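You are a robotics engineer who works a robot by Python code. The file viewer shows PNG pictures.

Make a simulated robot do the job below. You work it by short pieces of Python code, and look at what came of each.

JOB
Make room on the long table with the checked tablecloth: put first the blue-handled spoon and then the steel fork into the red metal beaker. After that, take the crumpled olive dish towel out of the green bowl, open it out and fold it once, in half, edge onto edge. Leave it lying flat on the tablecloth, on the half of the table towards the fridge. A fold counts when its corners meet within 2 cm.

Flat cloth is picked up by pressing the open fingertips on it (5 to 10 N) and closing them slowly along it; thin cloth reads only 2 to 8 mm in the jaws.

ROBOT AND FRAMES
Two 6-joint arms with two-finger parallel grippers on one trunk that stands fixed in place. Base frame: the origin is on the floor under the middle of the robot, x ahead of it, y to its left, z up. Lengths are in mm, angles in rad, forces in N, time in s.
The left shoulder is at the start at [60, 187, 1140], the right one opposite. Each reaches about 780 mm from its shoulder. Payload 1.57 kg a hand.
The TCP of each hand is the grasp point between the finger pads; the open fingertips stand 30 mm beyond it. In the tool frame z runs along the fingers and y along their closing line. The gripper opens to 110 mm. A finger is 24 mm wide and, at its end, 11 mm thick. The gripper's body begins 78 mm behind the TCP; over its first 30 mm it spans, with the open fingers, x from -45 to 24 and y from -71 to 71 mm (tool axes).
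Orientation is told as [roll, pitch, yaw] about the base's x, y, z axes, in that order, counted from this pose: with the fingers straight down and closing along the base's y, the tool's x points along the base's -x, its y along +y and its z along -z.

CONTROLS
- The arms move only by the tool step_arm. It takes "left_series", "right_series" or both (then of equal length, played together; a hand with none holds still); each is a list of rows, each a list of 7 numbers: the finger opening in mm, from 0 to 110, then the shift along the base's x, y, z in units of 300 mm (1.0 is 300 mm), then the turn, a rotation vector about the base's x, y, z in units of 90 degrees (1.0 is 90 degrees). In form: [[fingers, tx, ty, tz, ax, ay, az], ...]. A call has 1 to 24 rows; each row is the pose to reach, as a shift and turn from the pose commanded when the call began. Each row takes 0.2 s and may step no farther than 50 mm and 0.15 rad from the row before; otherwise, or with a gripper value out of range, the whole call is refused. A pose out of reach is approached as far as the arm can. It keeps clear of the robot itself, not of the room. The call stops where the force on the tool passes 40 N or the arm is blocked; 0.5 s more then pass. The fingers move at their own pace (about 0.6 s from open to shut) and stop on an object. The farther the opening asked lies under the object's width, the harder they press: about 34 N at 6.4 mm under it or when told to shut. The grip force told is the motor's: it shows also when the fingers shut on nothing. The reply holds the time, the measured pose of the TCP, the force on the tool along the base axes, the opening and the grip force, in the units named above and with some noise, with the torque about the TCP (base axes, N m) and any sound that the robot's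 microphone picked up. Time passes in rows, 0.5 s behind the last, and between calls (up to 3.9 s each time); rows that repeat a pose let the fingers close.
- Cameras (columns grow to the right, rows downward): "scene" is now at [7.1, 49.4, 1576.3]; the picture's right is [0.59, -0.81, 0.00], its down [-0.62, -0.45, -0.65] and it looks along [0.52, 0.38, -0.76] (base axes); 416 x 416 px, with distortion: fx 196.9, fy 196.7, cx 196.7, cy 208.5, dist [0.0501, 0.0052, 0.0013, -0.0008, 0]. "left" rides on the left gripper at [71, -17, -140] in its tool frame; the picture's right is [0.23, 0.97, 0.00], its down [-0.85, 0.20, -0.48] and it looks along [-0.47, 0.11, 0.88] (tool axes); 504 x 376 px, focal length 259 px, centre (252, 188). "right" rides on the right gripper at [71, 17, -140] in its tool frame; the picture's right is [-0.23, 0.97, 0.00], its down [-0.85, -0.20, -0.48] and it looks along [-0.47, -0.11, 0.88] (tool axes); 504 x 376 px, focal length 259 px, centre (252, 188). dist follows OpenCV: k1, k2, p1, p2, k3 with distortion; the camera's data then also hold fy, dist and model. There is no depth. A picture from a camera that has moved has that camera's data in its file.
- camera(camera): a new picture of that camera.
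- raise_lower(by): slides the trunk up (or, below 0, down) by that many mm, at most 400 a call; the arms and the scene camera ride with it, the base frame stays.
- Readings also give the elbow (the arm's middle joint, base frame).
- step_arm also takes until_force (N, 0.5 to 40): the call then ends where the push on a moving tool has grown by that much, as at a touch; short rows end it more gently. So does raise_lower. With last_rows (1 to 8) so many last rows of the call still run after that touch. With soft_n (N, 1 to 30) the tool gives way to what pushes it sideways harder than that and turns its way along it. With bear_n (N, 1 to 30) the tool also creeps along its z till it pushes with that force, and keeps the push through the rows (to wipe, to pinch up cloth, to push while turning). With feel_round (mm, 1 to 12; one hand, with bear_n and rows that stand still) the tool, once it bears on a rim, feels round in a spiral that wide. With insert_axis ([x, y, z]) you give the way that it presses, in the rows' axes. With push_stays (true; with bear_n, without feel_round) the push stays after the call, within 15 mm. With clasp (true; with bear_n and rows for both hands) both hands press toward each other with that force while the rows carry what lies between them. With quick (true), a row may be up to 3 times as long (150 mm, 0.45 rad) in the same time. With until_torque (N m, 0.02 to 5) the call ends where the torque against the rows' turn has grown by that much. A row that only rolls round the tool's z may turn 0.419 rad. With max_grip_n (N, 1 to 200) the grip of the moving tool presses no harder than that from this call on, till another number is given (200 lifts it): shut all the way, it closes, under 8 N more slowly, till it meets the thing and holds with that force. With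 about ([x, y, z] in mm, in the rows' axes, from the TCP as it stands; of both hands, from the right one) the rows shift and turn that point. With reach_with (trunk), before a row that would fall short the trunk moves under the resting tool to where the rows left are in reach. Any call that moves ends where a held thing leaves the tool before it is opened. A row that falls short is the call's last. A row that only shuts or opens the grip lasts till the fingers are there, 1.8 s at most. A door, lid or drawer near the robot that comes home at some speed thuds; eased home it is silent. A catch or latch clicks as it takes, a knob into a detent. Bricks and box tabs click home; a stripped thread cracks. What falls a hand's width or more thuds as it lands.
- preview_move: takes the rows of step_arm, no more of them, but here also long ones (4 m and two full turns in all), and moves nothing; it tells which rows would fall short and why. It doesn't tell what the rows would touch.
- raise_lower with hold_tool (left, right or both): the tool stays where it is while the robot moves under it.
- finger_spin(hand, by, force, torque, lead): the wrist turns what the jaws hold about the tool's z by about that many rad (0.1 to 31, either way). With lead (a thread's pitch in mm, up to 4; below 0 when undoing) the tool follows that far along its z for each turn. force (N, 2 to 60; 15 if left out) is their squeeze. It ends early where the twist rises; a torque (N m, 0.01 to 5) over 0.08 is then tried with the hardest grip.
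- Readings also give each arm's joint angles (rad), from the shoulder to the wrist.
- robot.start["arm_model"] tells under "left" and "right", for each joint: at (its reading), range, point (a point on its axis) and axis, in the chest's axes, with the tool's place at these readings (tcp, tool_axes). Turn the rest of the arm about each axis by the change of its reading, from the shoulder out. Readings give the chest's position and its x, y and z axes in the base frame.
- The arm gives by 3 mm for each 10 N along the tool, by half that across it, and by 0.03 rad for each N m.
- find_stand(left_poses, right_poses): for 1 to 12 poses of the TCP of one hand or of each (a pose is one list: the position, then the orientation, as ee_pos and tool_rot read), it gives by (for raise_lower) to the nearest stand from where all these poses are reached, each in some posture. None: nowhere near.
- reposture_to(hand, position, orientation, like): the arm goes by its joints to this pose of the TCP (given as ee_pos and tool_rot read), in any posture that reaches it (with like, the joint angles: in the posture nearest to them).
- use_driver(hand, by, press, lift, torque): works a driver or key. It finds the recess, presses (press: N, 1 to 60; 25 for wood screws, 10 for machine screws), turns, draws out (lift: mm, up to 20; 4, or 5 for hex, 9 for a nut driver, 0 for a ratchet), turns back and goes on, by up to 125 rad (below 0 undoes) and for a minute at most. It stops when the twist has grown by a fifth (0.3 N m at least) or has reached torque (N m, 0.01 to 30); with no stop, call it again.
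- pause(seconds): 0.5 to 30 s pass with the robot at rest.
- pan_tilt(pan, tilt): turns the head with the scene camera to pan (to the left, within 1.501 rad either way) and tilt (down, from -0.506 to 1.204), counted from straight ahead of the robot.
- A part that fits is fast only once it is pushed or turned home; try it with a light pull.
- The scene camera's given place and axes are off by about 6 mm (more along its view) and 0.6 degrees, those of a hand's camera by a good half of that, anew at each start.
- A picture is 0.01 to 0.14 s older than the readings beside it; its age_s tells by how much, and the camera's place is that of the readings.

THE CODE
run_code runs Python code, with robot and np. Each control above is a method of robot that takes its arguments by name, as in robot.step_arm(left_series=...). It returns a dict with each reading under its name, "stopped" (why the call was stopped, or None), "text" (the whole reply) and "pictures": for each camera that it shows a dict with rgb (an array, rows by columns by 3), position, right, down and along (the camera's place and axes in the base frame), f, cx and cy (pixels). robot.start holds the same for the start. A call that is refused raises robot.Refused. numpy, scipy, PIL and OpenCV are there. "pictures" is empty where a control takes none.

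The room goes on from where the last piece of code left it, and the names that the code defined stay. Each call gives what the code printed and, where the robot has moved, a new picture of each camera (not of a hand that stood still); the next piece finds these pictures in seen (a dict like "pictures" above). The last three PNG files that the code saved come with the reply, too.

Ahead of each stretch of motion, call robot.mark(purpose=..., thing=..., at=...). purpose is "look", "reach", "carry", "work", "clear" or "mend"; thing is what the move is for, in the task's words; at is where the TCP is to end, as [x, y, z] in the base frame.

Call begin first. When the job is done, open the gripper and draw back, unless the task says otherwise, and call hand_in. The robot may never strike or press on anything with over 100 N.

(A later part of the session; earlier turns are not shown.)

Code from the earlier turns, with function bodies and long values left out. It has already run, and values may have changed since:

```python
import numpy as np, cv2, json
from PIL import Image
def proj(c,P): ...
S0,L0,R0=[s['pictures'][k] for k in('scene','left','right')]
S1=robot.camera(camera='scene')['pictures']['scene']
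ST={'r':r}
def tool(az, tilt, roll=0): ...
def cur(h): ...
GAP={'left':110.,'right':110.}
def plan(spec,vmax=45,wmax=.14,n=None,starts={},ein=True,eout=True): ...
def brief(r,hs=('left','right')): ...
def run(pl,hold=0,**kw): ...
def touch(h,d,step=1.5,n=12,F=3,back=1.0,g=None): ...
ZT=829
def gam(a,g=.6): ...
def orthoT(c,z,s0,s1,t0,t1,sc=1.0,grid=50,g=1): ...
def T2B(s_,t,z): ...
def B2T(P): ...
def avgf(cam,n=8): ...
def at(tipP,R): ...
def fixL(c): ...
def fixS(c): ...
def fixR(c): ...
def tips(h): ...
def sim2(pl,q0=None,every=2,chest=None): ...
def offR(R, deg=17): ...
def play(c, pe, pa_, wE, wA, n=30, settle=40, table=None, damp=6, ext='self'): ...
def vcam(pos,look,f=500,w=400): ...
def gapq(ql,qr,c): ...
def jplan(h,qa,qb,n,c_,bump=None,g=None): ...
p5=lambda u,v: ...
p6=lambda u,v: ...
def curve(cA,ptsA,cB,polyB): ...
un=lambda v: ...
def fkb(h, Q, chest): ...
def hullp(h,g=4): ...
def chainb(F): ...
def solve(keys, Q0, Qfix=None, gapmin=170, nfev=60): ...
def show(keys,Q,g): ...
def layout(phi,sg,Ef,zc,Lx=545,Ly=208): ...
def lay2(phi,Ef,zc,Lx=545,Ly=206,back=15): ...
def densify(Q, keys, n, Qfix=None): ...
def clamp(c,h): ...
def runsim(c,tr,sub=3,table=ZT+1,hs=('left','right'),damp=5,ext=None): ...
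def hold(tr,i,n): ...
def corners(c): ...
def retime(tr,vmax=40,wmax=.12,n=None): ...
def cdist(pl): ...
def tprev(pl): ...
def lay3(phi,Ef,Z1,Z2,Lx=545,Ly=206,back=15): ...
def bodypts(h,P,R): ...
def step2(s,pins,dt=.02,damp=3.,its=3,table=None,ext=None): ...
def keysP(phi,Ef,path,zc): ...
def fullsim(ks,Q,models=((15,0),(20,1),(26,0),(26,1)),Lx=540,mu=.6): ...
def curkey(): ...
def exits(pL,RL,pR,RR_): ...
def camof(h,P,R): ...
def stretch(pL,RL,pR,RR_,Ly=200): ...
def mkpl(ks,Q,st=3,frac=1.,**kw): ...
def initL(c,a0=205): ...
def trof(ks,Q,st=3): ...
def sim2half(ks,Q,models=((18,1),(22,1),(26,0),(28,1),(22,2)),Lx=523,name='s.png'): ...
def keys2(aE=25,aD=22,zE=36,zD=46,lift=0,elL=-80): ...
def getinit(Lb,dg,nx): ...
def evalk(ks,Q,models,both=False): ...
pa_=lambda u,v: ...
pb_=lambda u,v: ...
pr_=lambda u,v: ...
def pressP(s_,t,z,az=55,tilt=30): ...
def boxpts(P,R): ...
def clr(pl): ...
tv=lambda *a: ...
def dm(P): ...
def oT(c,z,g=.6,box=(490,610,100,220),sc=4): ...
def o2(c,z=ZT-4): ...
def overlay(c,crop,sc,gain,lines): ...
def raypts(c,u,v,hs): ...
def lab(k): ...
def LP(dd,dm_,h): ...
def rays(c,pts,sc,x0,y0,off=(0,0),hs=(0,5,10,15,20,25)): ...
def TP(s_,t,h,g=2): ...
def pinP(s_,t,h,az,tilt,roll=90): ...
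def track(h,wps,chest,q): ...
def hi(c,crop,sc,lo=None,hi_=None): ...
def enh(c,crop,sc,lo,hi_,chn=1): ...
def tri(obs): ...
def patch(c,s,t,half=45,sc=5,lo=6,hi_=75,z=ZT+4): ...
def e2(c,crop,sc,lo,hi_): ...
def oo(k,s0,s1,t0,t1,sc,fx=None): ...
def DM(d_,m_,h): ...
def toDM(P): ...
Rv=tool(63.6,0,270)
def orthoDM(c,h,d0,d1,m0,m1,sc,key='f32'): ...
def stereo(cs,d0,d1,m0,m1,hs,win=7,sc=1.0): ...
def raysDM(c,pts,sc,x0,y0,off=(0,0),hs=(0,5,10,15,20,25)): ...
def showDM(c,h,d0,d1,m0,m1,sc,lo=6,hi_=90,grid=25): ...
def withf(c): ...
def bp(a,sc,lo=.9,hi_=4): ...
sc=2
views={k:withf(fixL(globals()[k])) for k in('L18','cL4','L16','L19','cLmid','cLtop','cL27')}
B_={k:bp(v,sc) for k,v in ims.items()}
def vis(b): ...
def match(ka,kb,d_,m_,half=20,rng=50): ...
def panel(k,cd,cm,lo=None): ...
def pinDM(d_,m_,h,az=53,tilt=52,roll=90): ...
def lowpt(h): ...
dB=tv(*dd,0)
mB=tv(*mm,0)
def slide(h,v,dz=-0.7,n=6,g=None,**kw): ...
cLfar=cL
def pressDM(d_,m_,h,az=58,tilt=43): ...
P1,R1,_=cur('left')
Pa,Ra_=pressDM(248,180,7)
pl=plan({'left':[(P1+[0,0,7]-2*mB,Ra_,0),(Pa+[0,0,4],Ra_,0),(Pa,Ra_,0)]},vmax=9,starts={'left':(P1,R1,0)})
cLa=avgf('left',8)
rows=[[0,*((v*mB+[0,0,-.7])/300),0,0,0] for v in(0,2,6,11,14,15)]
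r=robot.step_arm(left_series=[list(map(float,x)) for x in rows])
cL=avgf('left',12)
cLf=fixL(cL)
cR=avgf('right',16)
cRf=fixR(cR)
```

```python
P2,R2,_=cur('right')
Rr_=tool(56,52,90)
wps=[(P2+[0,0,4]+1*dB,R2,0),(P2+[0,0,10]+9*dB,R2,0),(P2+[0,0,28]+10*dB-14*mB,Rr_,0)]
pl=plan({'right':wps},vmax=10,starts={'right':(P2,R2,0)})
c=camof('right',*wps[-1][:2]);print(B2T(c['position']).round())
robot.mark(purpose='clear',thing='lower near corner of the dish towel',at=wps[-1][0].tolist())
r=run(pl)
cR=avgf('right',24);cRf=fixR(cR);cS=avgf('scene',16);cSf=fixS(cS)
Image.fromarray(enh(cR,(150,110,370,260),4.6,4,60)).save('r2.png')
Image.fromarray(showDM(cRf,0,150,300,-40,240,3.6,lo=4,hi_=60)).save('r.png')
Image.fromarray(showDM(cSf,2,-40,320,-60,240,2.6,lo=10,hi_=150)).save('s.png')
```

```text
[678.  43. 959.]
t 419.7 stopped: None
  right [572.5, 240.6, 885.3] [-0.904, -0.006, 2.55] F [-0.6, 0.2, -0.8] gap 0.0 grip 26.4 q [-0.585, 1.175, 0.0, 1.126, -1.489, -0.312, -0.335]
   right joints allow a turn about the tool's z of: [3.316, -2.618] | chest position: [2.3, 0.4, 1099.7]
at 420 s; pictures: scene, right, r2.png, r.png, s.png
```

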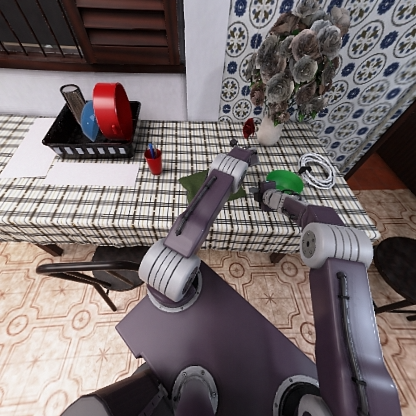

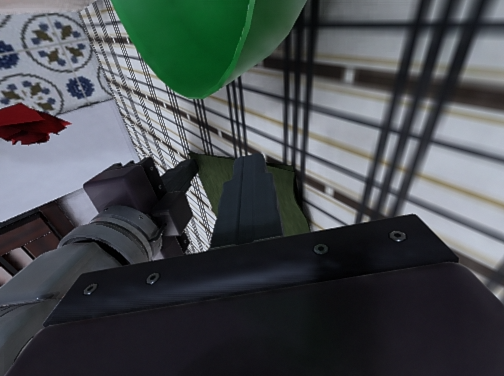

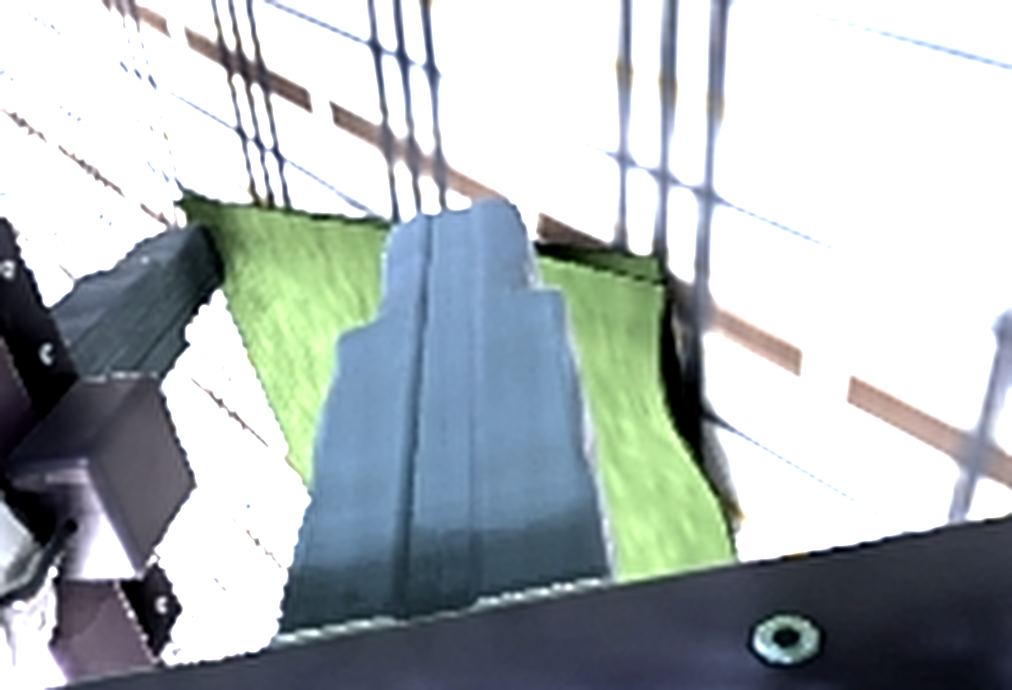

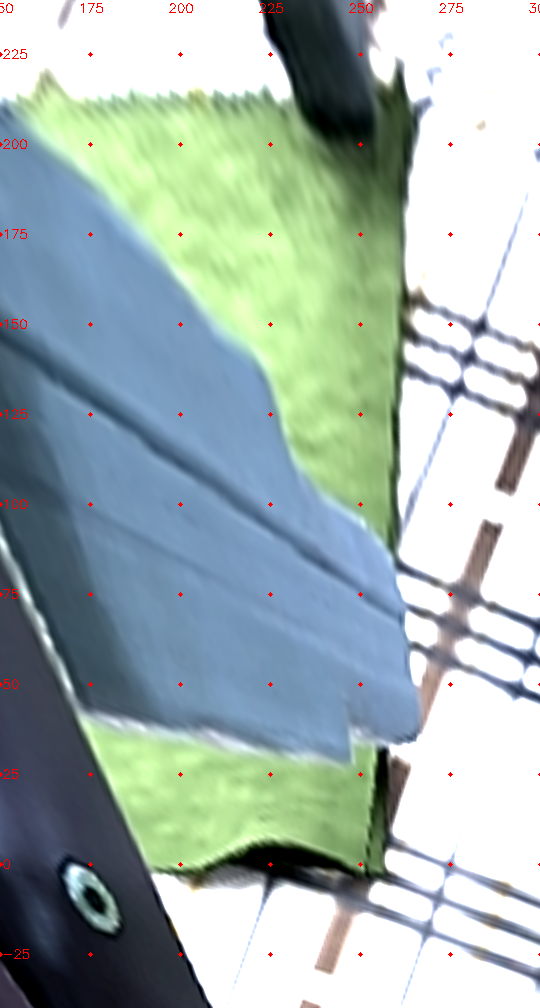

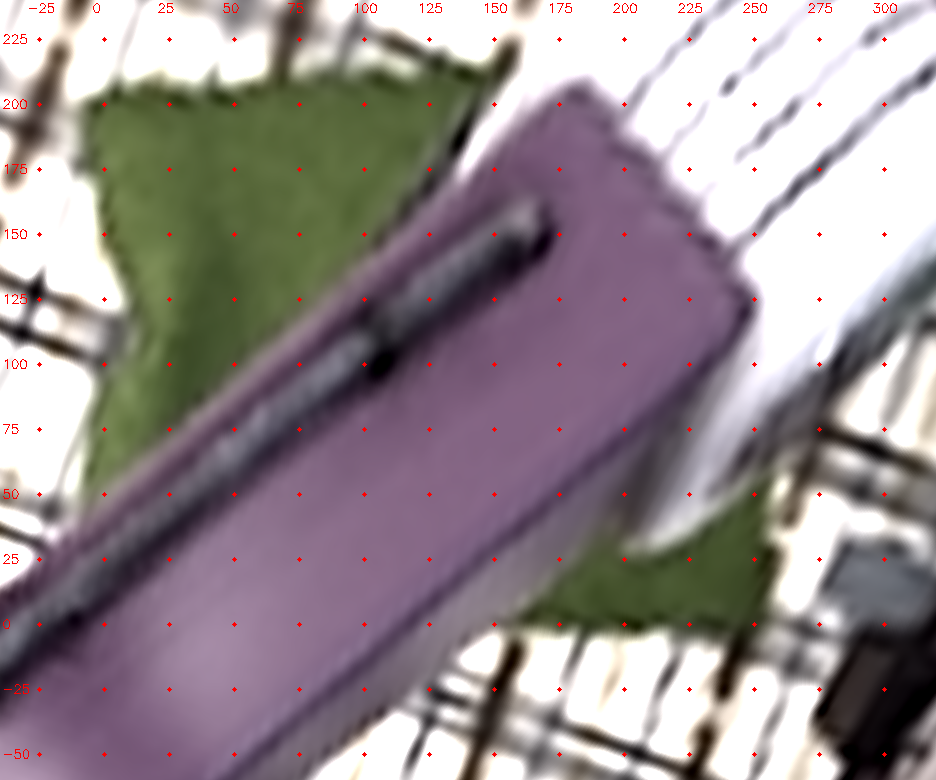

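```python
P1,R1,_=cur('left')
Rm=tool(58,30,180)
Pm=at(DM(150,75,125),Rm)
c=camof('left',Pm,Rm);print(toDM(c['position']).round(),proj(c,np.array([DM(*p,3) for p in((-8,0),(257,-3),(268,211),(-7,198))])).round().tolist())
wps=[(P1+[0,0,8]-1*mB,R1,0),(P1+[0,0,40]-20*mB-8*dB,R1,5),(Pm,Rm,30)]
pl=plan({'left':wps},vmax=32,starts={'left':(P1,R1,0)})
txt=tprev(pl);print(txt);assert 'every' in txt
sim2(pl,every=3)
print(np.linalg.norm(np.diff(pl['left'][0],axis=0),axis=1).round())
robot.mark(purpose='clear',thing='dish towel',at=Pm.tolist())
r=run(pl)
cL=avgf('left',32);cLf=fixL(cL);cLtop2=cL;cR=avgf('right',16);cRf=fixR(cR)
Image.fromarray(showDM(cLf,1,-40,310,-40,250,3,lo=8,hi_=85)).save('l.png')
Image.fromarray(enh(cR,(170,130,330,240),6,4,60)).save('r2.png')
```

```text
[131.  53. 308.] [[92.0, 225.0], [320.0, 247.0], [345.0, 76.0], [114.0, 50.0]]
every row is in reach
0 L [465. 344. 840.] [ 0.22  1.27  0.9  -0.96  0.64 -1.66] 0 | R [569. 164. 869.] [-0.58  1.18  1.13 -1.49 -0.31 -0.34] 0 | sep 210 gap 150
3 L [465. 317. 885.] [ 0.2   1.06  1.15 -0.99  0.63 -1.59] 0 | R [569. 164. 869.] [-0.58  1.18  1.13 -1.49 -0.31 -0.34] 0 | sep 186 gap 166
6 L [448. 247. 934.] [ 0.2   0.75  1.49 -0.8   0.62 -1.73] 0 | R [569. 164. 869.] [-0.58  1.18  1.13 -1.49 -0.31 -0.34] 0 | sep 161 gap 182
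9 L [424. 187. 954.] [ 0.22  0.53  1.75 -0.7   0.59 -1.81] 0 | R [569. 164. 869.] [-0.58  1.18  1.13 -1.49 -0.31 -0.34] 0 | sep 170 gap 192
[ 5. 17. 31. 28. 29. 30. 32. 23. 12.]
t 422.4 stopped: None
  left [501.8, 376.4, 978.7] [0.006, 0.522, -2.126] F [0.7, -0.1, 0.4] gap 29.9 grip 0.1 q [0.223, 0.527, 0.0, 1.756, -0.698, 0.581, -1.813]
   left joints allow a turn about the tool's z of: [1.222, -4.712] | chest position: [1.8, 0.6, 1099.4]
at 422 s; pictures: scene, left, l.png, r2.png
```

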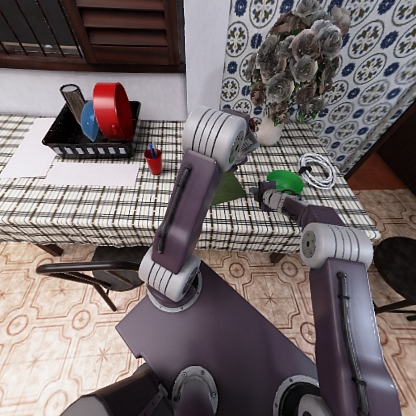

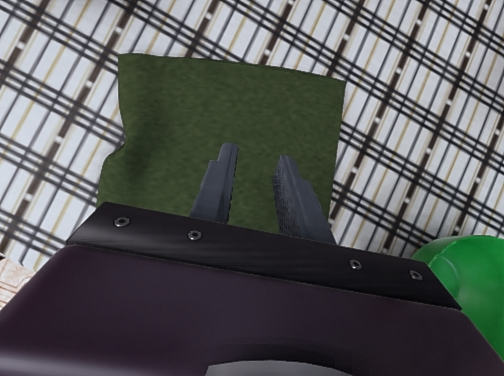

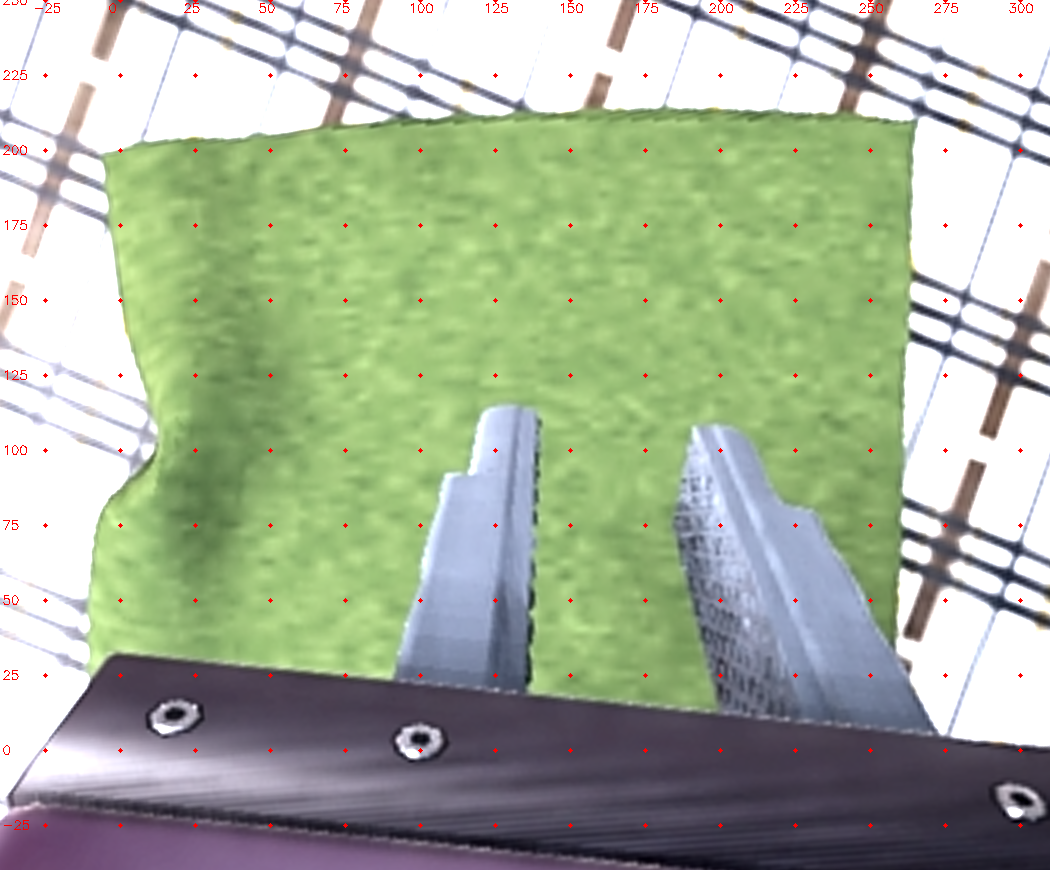

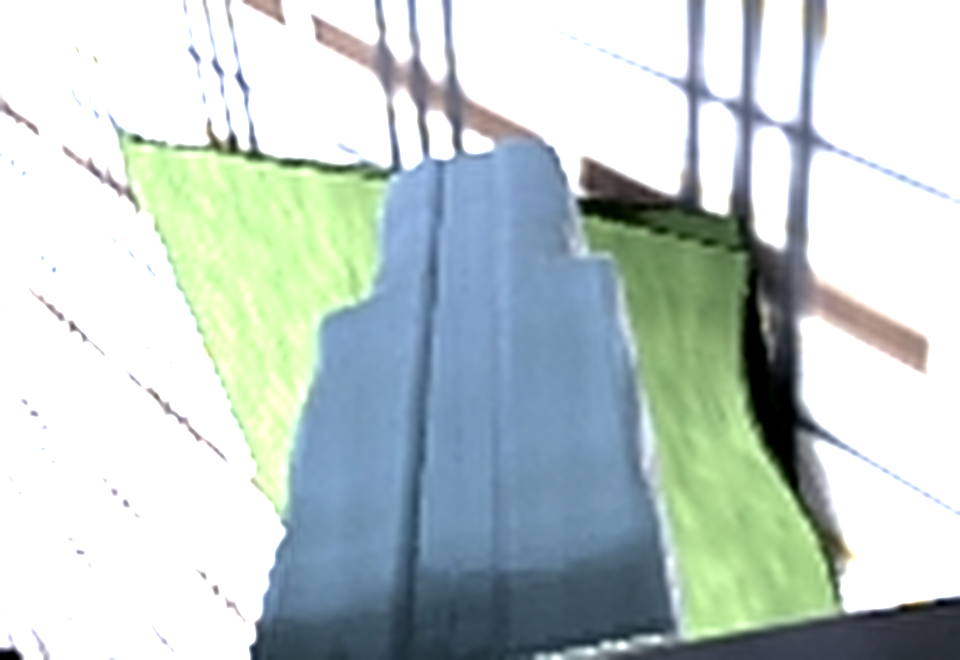

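```python
P1,R1,_=cur('left')
Rn=tool(64,16,185)
Pn=at(DM(40,70,110),Rn)
c=camof('left',Pn,Rn);print(toDM(c['position']).round(),proj(c,np.array([DM(*p,3) for p in((-8,0),(10,100),(257,-3),(268,211),(-7,198))])).round().tolist())
pl=plan({'left':[(Pn,Rn,80)]},vmax=38,starts={'left':(P1,R1,30)})
txt=tprev(pl);print(txt);assert 'every' in txt
robot.mark(purpose='clear',thing='dish towel',at=Pn.tolist())
r=run(pl)
cL=avgf('left',32);cLf=fixL(cL);cLtop3=cL;cS=avgf('scene',16);cSf=fixS(cS)
Image.fromarray(showDM(cLf,1,-40,310,-40,250,3,lo=8,hi_=85)).save('l.png')
Image.fromarray(showDM(cSf,2,-40,320,-60,240,2.6,lo=10,hi_=150)).save('s.png')
hs=np.arange(-6,50,1.)
with np.errstate(invalid='ignore'):
    H,Q=stereo([fixL(cLtop2),cLf],-10,270,0,210,hs,win=5)
xs=list(range(6,80,7))+list(range(90,280,20))
print('d  ',' '.join('%3d'%(x-10) for x in xs))
for m_ in range(195,10,-12): print('%3d'%m_,' '.join('%3d'%(H[210-m_,x]+4) if Q[210-m_,x]>.6 else '  .' for x in xs))
```

```text
[ 17.  90. 293.] [[185.0, 196.0], [226.0, 115.0], [385.0, 254.0], [471.0, 92.0], [238.0, 12.0]]
every row is in reach
t 423.9 stopped: None
  left [404.5, 422.0, 968.5] [0.019, 0.278, -1.94] F [-0.1, 0.4, 0.5] gap 80.0 grip 0.1 q [0.501, 0.429, 0.0, 1.869, -0.284, 0.634, -2.231]
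   left joints allow a turn about the tool's z of: [0.698, -5.236] | chest position: [1.5, 0.7, 1099.4]
d    -4   3  10  17  24  31  38  45  52  59  66  80 100 120 140 160 180 200 220 240 260
195   .   .   .   .   .   .   .   .   .   .   .   .   .   .   .  28  36  39   .   .   .
183   .   .   .   .   .   .   .   .   .   .   .   .   .   .   .   .  52   .   .   .   .
171   .   .   .   .   .   .   .   .   .   .   .   .   .   .   .   .   .   .   .   .   .
159   .   .   .   .   .   .   .   .   .   .   .   .   .   .   .   .   .   .   .   .   .
147  -1  -1  -1   .   .   .   .   .   .   .   .   .   .   .   .   .   3   .   .   .   .
135   0   1   1   .   .   .   .   .   .   .   .   .   .   .   .   .   .   .   .   .   0
123   .   .   2   .   .   .   .   .   .   .   .   .   .   .   .   .   .   .   .   .   1
111   .   .   .   .   .   .   .   .   .   .   .   .   .   .   .   .   .   .   .   .   0
 99   .   .   .   .   .   .   .   .   .   .   .   .   .   .   .   .   .   .   .   .  -1
 87   .   .   .   .   .   .   .   .   .   .   .   .   .   .   .   .   .   .   .   .  -1
 75   9  11   .   .   .   .   .   .   .   .   .   .   .   .   .   .   .   .   .   .   .
 63  10   .   .   .   .   9   .   .   .   .   .   .  39   .   .   .   .   .   .   .   .
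 51   .   .   .   .   .   .   .   .   .   .   .   .   .   .   .   .   .   .   .   .  -2
 39   .   .   .   .   .   .   .   .   .   .   .   .   .   .   .   .   .   .   .   .  -2
 27   .   .   .   .   .   .   .   .   .   .   .   .   .   .   .   .   .   .   .   .  35
 15   .   .   .   .   .   .   .   .   .   .   .   .   .   .   .   .   .   .   .   .   .
at 424 s; pictures: scene, left, l.png, s.png
```

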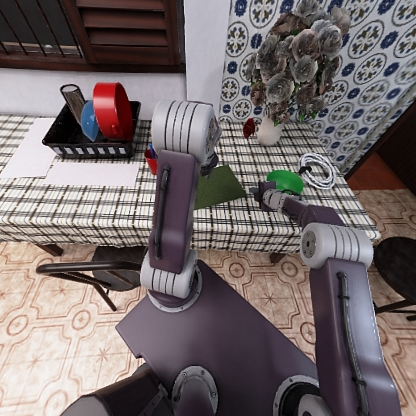

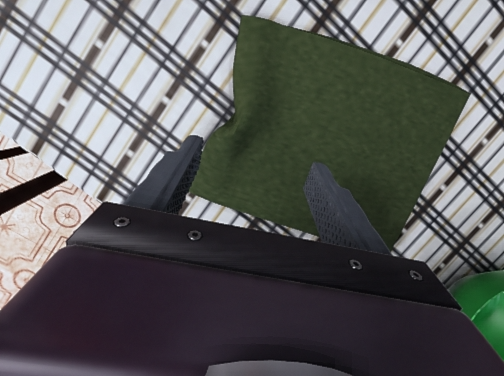

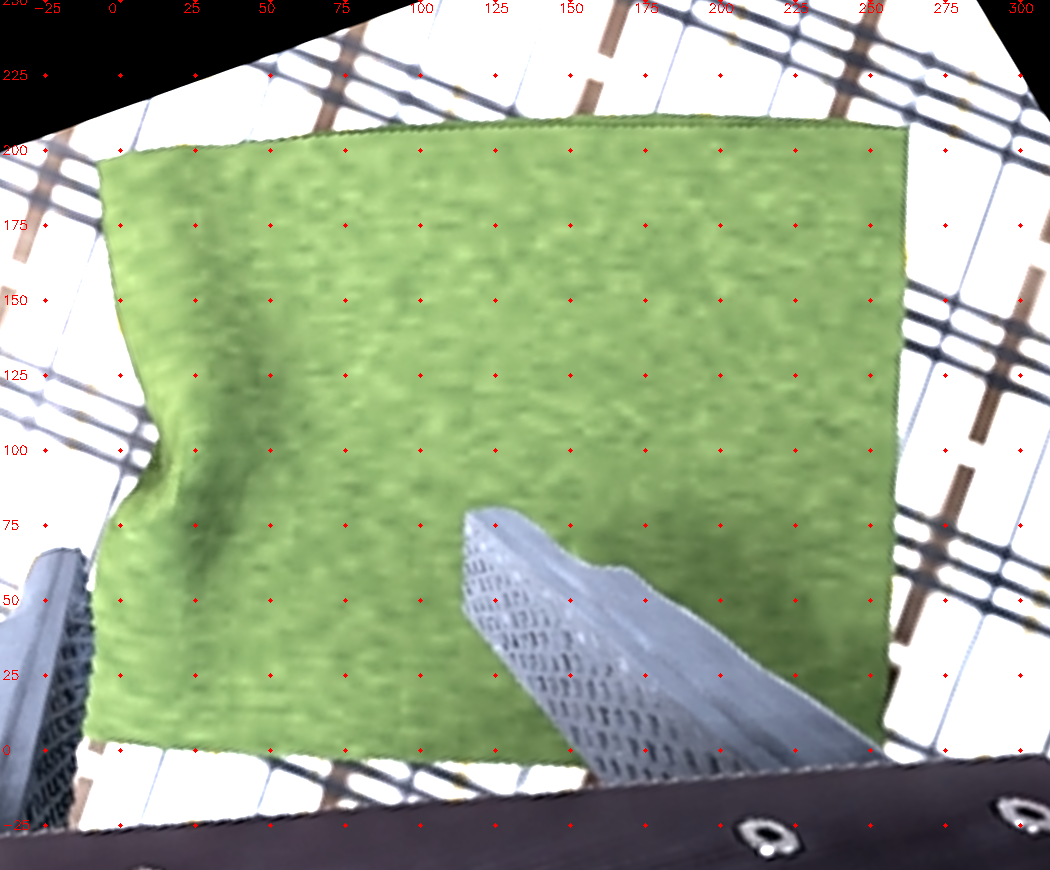

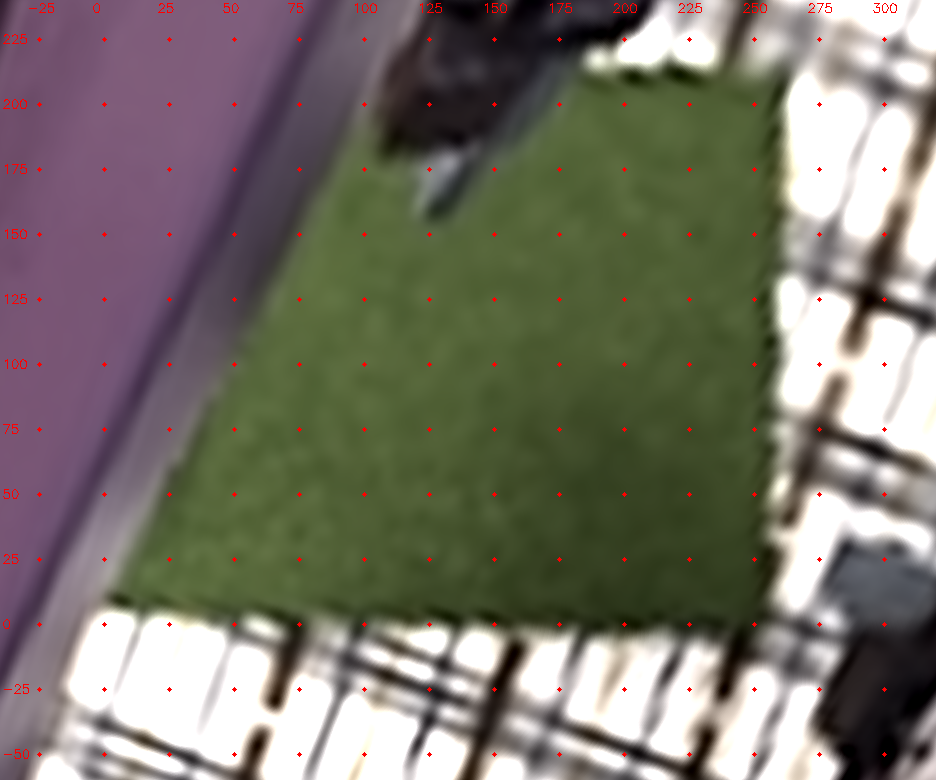

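```python
def align(ca,cb,regs):
    sh=[]
    for (d0,d1,m0,m1) in regs:
        A=orthoDM(ca,-4,d0,d1,m0,m1,3).mean(2).astype(np.float32);Bm=orthoDM(cb,-4,d0-8,d1+8,m0-8,m1+8,3).mean(2).astype(np.float32)
        S=cv2.matchTemplate(Bm,A,cv2.TM_CCOEFF_NORMED);_,v,_,loc=cv2.minMaxLoc(S);sh.append((loc[0]/3-8,8-loc[1]/3,v))
    print(np.round(sh,2));return np.array(sh)
ca=fixL(cLtop2);cb=dict(fixL(cLtop3))
sh=align(ca,cb,[(-45,-12,100,170),(60,150,217,228),(150,260,218,240),(272,305,100,200)])
cb['position']=np.array(cb['position'])-sh[0,0]*dB-sh[0,1]*mB
with np.errstate(invalid='ignore'):
    H,Q=stereo([ca,cb],-10,270,0,210,hs,win=5)
print('d  ',' '.join('%3d'%(x-10) for x in xs))
for m_ in range(195,10,-12): print('%3d'%m_,' '.join('%3d'%(H[210-m_,x]+4) if Q[210-m_,x]>.55 else '  .' for x in xs))
Image.fromarray(enh(cLtop3,(180,60,280,200),7,10,70)).save('l.png')
```

```text
[[-1.33 -2.33  1.  ]
 [-1.   -2.33  1.  ]
 [-1.   -2.33  1.  ]
 [-1.67 -2.33  1.  ]]
d    -4   3  10  17  24  31  38  45  52  59  66  80 100 120 140 160 180 200 220 240 260
195   .   .   .   .   .   .   .   .   .   .   .   4   5   5   5   4   5   5   .   .   .
183   .   .   .   .   .   .   .   .   .   .   .   5   5   5   4   4   5   5   .   .   .
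171   .   .   .   .   .   .   .   .   .   .   .   4   4   4   4   4   4   4   .   .   .
159   .   .   .   .   .   .   8   7   6   5   4   4   4   4   4   3   3   3   4   .   .
147   4   4   6  12  14  13  11   9   7   5   4   4   3   3   3   3   3   3   3   4   3
135   3   7   7  14  17  17  15  12   9   6   4   3   3   3   3   3   3   3   3   4   4
123   2   7   8   .  19  20  17  13   9   6   4   3   3   3   3   3   3   3   3   4   3
111   0   0   2   .   .  22  17  13   9   6   4   3   3   .   4   3   3   .   3   4   2
 99  -1   0   .   .   .  22  15  11   7   5   4   3   3   .   .   3   .   .   2   4   0
 87   9  14  17  20  23  16  11   9   6   5   4   3   2   .   .   3   0   .   .   4   2
 75  11  12  17  21  17   9   6   5   4   4   4   3   2   .   .   2   0   .   .   .   2
 63   .  15  16  15  12   9   5   4   4   4   3   3  43   .   .   .   .   .   .   .   2
 51   .   .  13  11   9   7   4   3   3   3   3   3   .   .   .   .   .   .   .   .   1
 39   .   .  12   .   .   .   .   .   3   3   3   3   .   .   .   .   .   .   .   .   1
 27   .   .   .   .   .   .   .   .   .   .   .   .   .   .   .   .   .   .   .   .  -1
 15   .   .   .   .   .   .   .   .   .   .   .   .   .   .   .   .   .   .   .   .  34
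at 424 s; pictures: l.png
```

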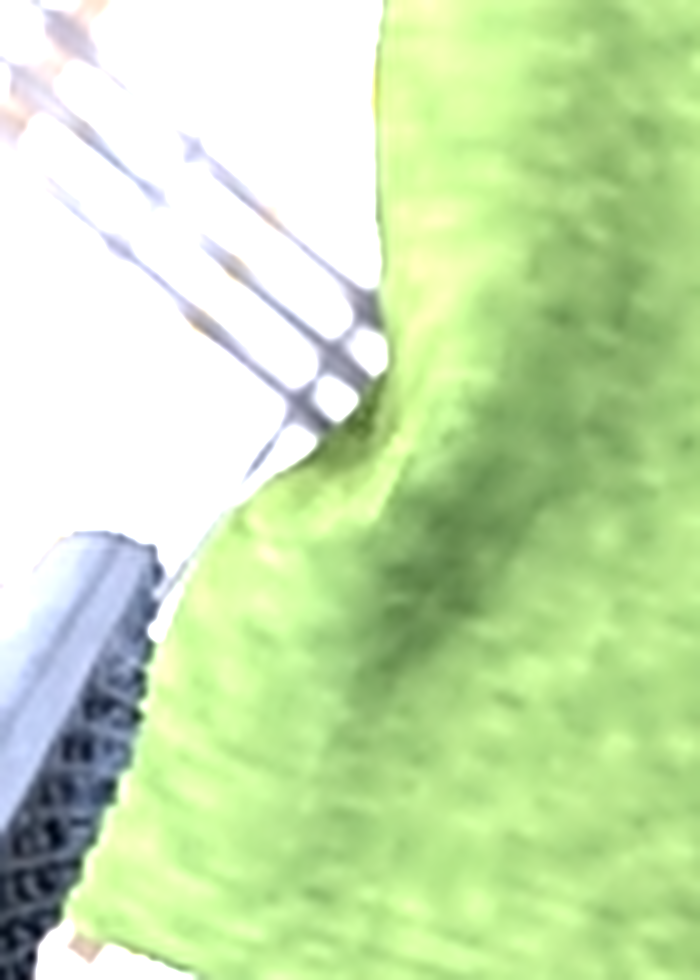

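```python
P1,R1,_=cur('left')
wps=[(at(DM(12,100,42),Rv),Rv,78),(at(DM(11,100,10),Rv),Rv,78)]
pl=plan({'left':wps},vmax=25,wmax=.14,starts={'left':(P1,R1,80)})
txt=tprev(pl);print(len(pl['left'][0]),txt);assert 'every' in txt
print([round(toDM(p+30*R[:,2])[2]) for p,R in zip(*pl['left'][:2])])
robot.mark(purpose='work',thing='fold of the dish towel',at=at(DM(11,100,4),Rv).tolist())
r=run(pl)
r=touch('left',[0,0,-1],step=1.0,n=12,F=4);print(toDM(tips('left')))
cLa=avgf('left',8)
Image.fromarray(showDM(fixL(cLa),4,-40,80,-30,230,3.5,lo=8,hi_=85)).save('l.png')
```

```text
15 every row is in reach
[111, 111, 110, 109, 106, 103, 99, 93, 86, 78, 69, 58, 46, 28, 10]
t 427.5 stopped: None
  left [400.8, 471.1, 868.1] [-0.005, 0.004, -0.453] F [0.5, 0.0, -0.2] gap 75.9 grip 0.1 q [0.695, 0.855, 0.0, 1.478, -0.002, 0.813, -1.147]
   left joints allow a turn about the tool's z of: [1.745, -4.014] | chest position: [1.8, 2.2, 1099.7]
t 429.8 stopped: stopped in row 9 (left hand): the force on the tool changed by as much as was asked; the commanded pose now lies on the row's line, as far along as the tool got
  left [399.3, 472.2, 862.5] [-0.005, 0.002, -0.453] F [0.1, 0.1, 1.5] gap 80.6 grip 0.1 q [0.696, 0.866, 0.0, 1.482, 0.0, 0.796, -1.15]
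   left joints allow a turn about the tool's z of: [1.745, -4.014] | chest position: [1.5, 2.1, 1099.7] | stopped in row 9 (left hand): the force on the tool changed by as much as was asked; the commanded pose now lies on the row's line, as far along as the tool got
[ 11.98178884 102.50056501   3.500435  ]
at 430 s; pictures: scene, left, l.png
```

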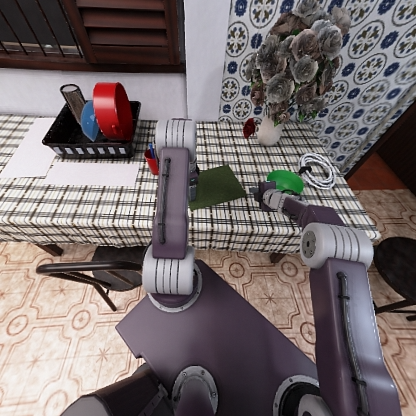

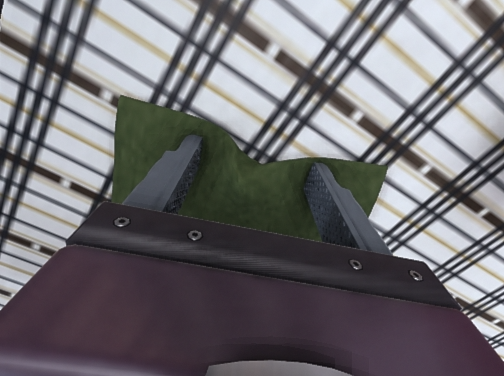

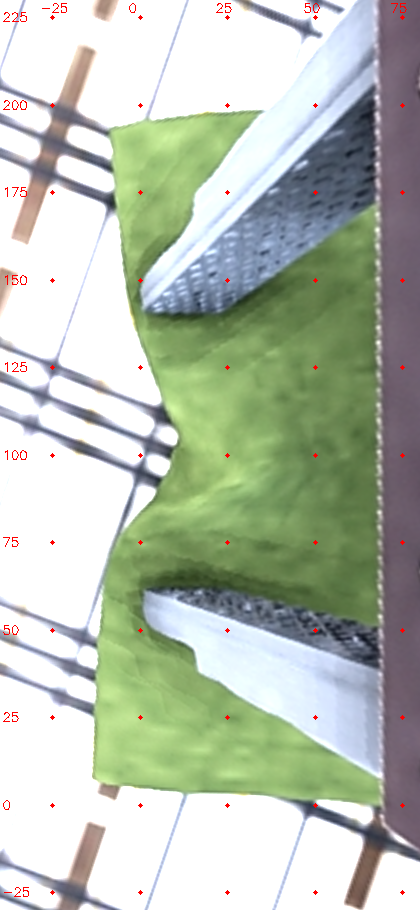

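```python
rows=[[g,0,0,-0.7/300,0,0,0] for g in(80,90,100)]
r=robot.step_arm(left_series=rows,bear_n=4);ST['r']=r;GAP['left']=100;brief(r,['left']);print(toDM(tips('left')))
cL=avgf('left',10);cR=avgf('right',10)
Image.fromarray(np.hstack([showDM(fixL(cLa),4,-40,80,-30,230,3.5,lo=8,hi_=85),showDM(fixL(cL),4,-40,80,-30,230,3.5,lo=8,hi_=85)])).save('l.png')
Image.fromarray(enh(cR,(170,130,330,240),6,4,60)).save('r2.png')
```

```text
t 431.0 stopped: None
  left [400.0, 471.8, 861.8] [-0.004, 0.0, -0.455] F [-0.1, -0.2, 3.4] gap 99.0 grip 0.0 q [0.696, 0.864, 0.0, 1.489, 0.0, 0.787, -1.152]
   left joints allow a turn about the tool's z of: [1.745, -4.014] | chest position: [1.4, 1.8, 1099.7]
[ 12.84618578 102.48389358   2.80024   ]
at 431 s; pictures: scene, left, l.png, r2.png
```

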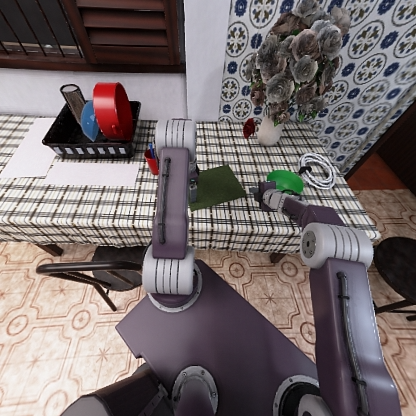

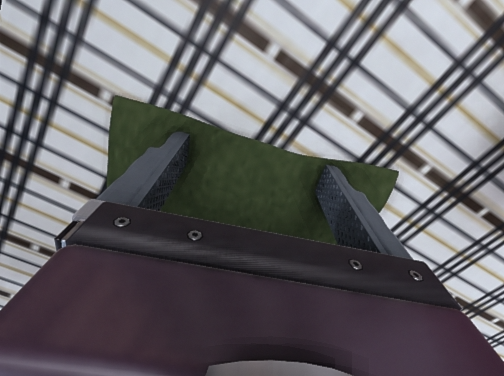

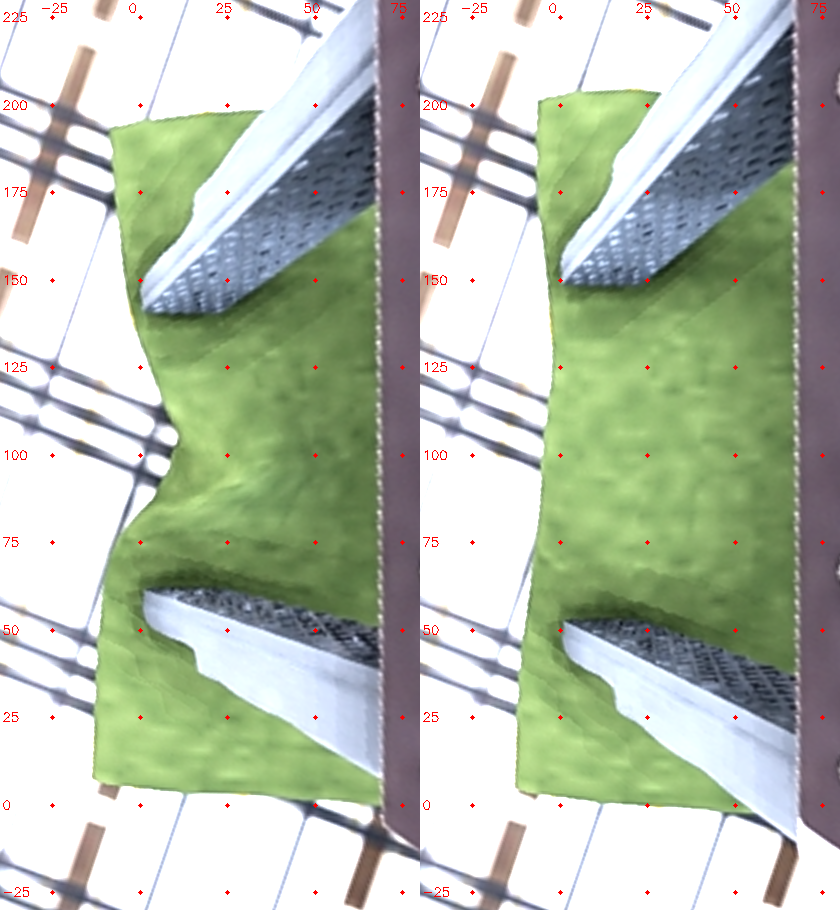

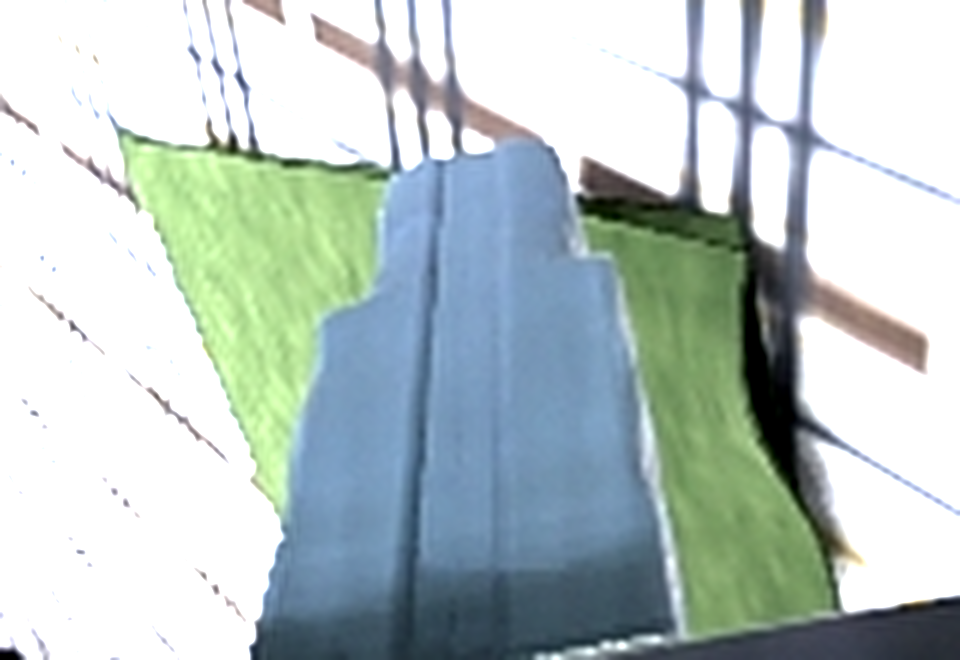

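```python
P1,R1,_=cur('left');P2,R2,_=cur('right')
Rr_=tool(45,42,90)
wl=[(P1+[0,0,25],Rv,100),(P1+[0,0,135]+tv(-5,-8,0),Rv,100)]
wr=[(P2+tv(2,-25,45),R2,10),(at(T2B(600,40,ZT+170),Rr_),Rr_,100)]
pl=plan({'left':wl,'right':wr},vmax=32,starts={'left':(P1,R1,100),'right':(P2,R2,0)})
txt=tprev(pl);print(txt);sim2(pl,every=2);assert 'every' in txt
robot.mark(purpose='clear',thing='dish towel',at=wl[-1][0].tolist())
r=run(pl)
cL=avgf('left',24);cLf=fixL(cL);cLup=cL;cR=avgf('right',24);cRf=fixR(cR)
Image.fromarray(showDM(cLf,4,-50,130,-30,240,3.5,lo=8,hi_=85)).save('l.png')
Image.fromarray(showDM(cRf,0,-40,310,-40,250,3,lo=4,hi_=70)).save('r.png')
```

```text
every row is in reach
0 L [287. 157. 832.] [ 0.7   0.87  1.48  0.    0.79 -1.16] 0 | R [568. 163. 867.] [-0.59  1.18  1.12 -1.49 -0.31 -0.33] 0 | sep 283 gap 307
2 L [287. 157. 855.] [ 0.7   0.82  1.48  0.    0.84 -1.16] 0 | R [569. 148. 895.] [-0.58  1.06  1.27 -1.44 -0.31 -0.39] 0 | sep 285 gap 311
4 L [286. 156. 899.] [ 0.7   0.73  1.45  0.    0.96 -1.16] 0 | R [576. 113. 942.] [-0.59  0.83  1.48 -1.58 -0.25 -0.2 ] 0 | sep 296 gap 325
6 L [284. 152. 944.] [ 0.71  0.65  1.42  0.    1.07 -1.17] 0 | R [590.  67. 981.] [-0.6   0.62  1.65 -2.16 -0.2   0.43] 0 | sep 320 gap 324
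8 L [282. 149. 967.] [ 0.71  0.61  1.39  0.    1.14 -1.17] 0 | R [600.  40. 999.] [-0.59  0.51  1.73 -2.5  -0.22  0.79] 0 | sep 338 gap 325
t 433.1 stopped: None
  left [388.4, 471.0, 995.3] [0.004, -0.001, -0.462] F [0.5, 0.5, -0.6] gap 99.5 grip 0.0 q [0.71, 0.604, 0.0, 1.407, 0.0, 1.126, -1.173]
  right [497.2, 142.5, 1021.4] [-0.731, 0.004, 2.358] F [-0.1, 0.5, -0.6] gap 100.2 grip 0.0 q [-0.586, 0.511, 0.0, 1.73, -2.492, -0.22, 0.782]
   left joints allow a turn about the tool's z of: [1.745, -4.189] | right joints allow a turn about the tool's z of: [2.269, -3.84] | chest position: [2.1, 1.0, 1099.3]
at 433 s; pictures: scene, right, left, l.png, r.png
```

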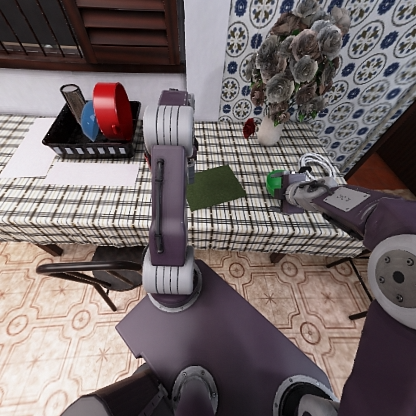

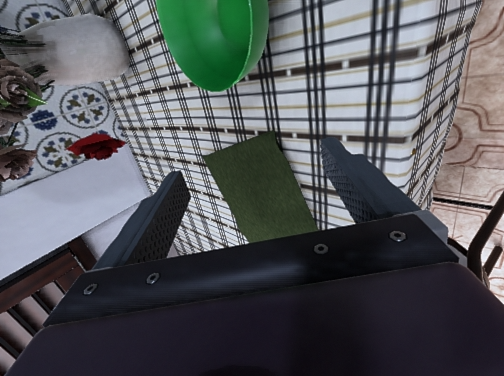

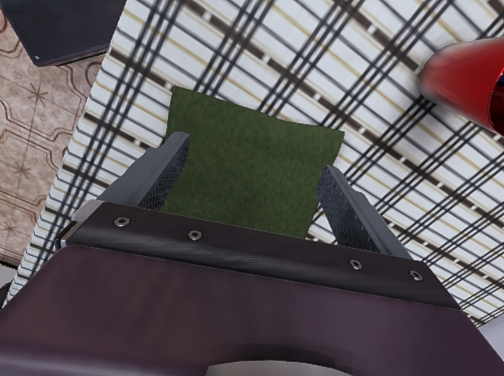

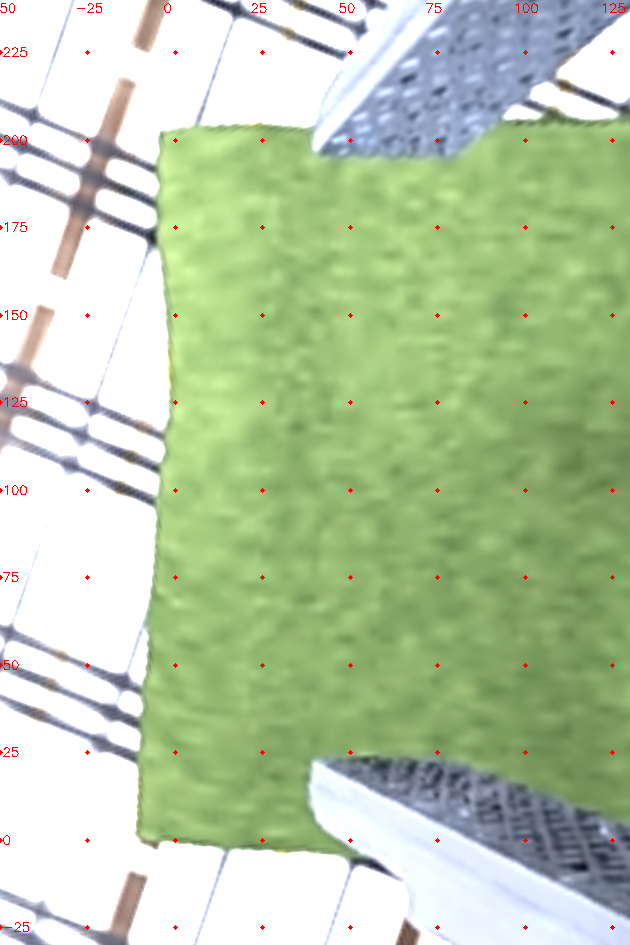

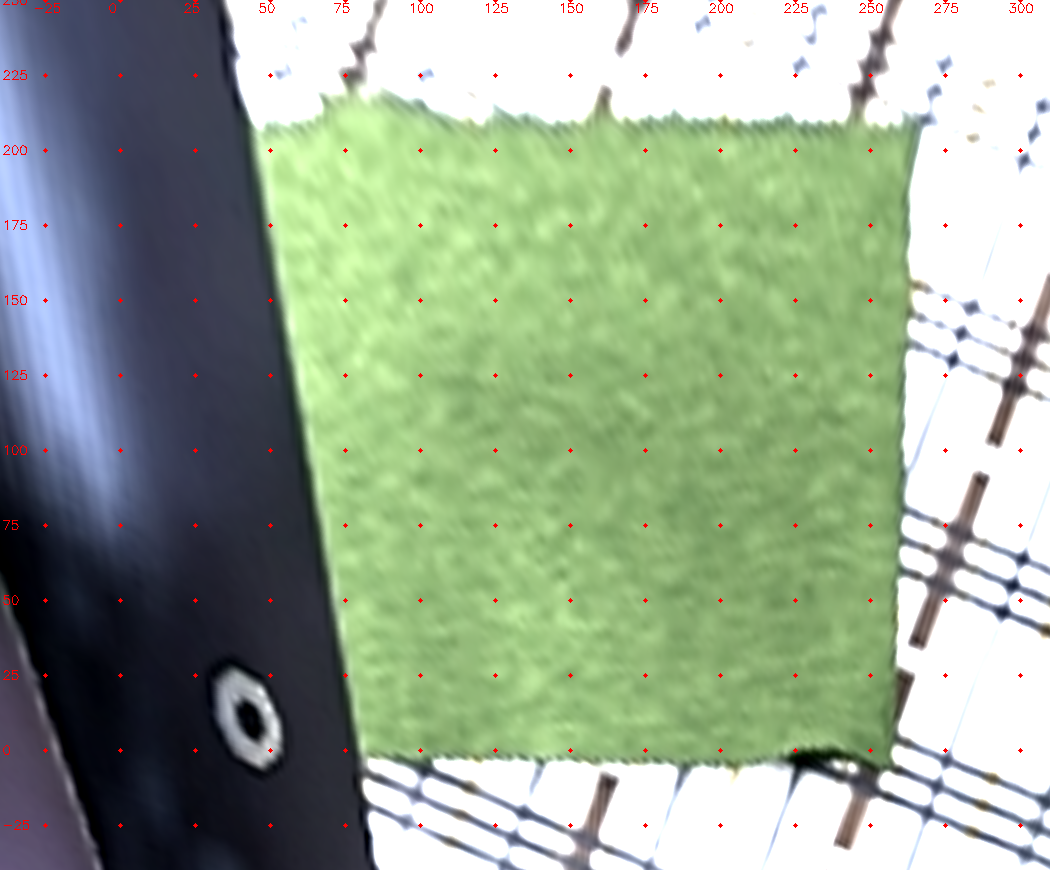

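```python
ims=[cv2.resize(gam(globals()[k]['rgb'],.8),None,fx=1.5,fy=1.5,interpolation=cv2.INTER_CUBIC) for k in('S0','S1')]
Image.fromarray(np.hstack(ims)).save('a.png')
cS=avgf('scene',12)
Image.fromarray(np.vstack([orthoT(fixS(withf(S0)),ZT-4,-1300,1100,-150,750,.55,200,.8),orthoT(fixS(withf(S1)),ZT-4,-1300,1100,-150,750,.55,200,.8)])).save('b.png')
for k in('S0','S1'): print(k,np.round(globals()[k]['along'],2))
```

```text
S0 [ 0.52  0.38 -0.76]
S1 [ 0.56 -0.71 -0.44]
at 433 s; pictures: a.png, b.png
```

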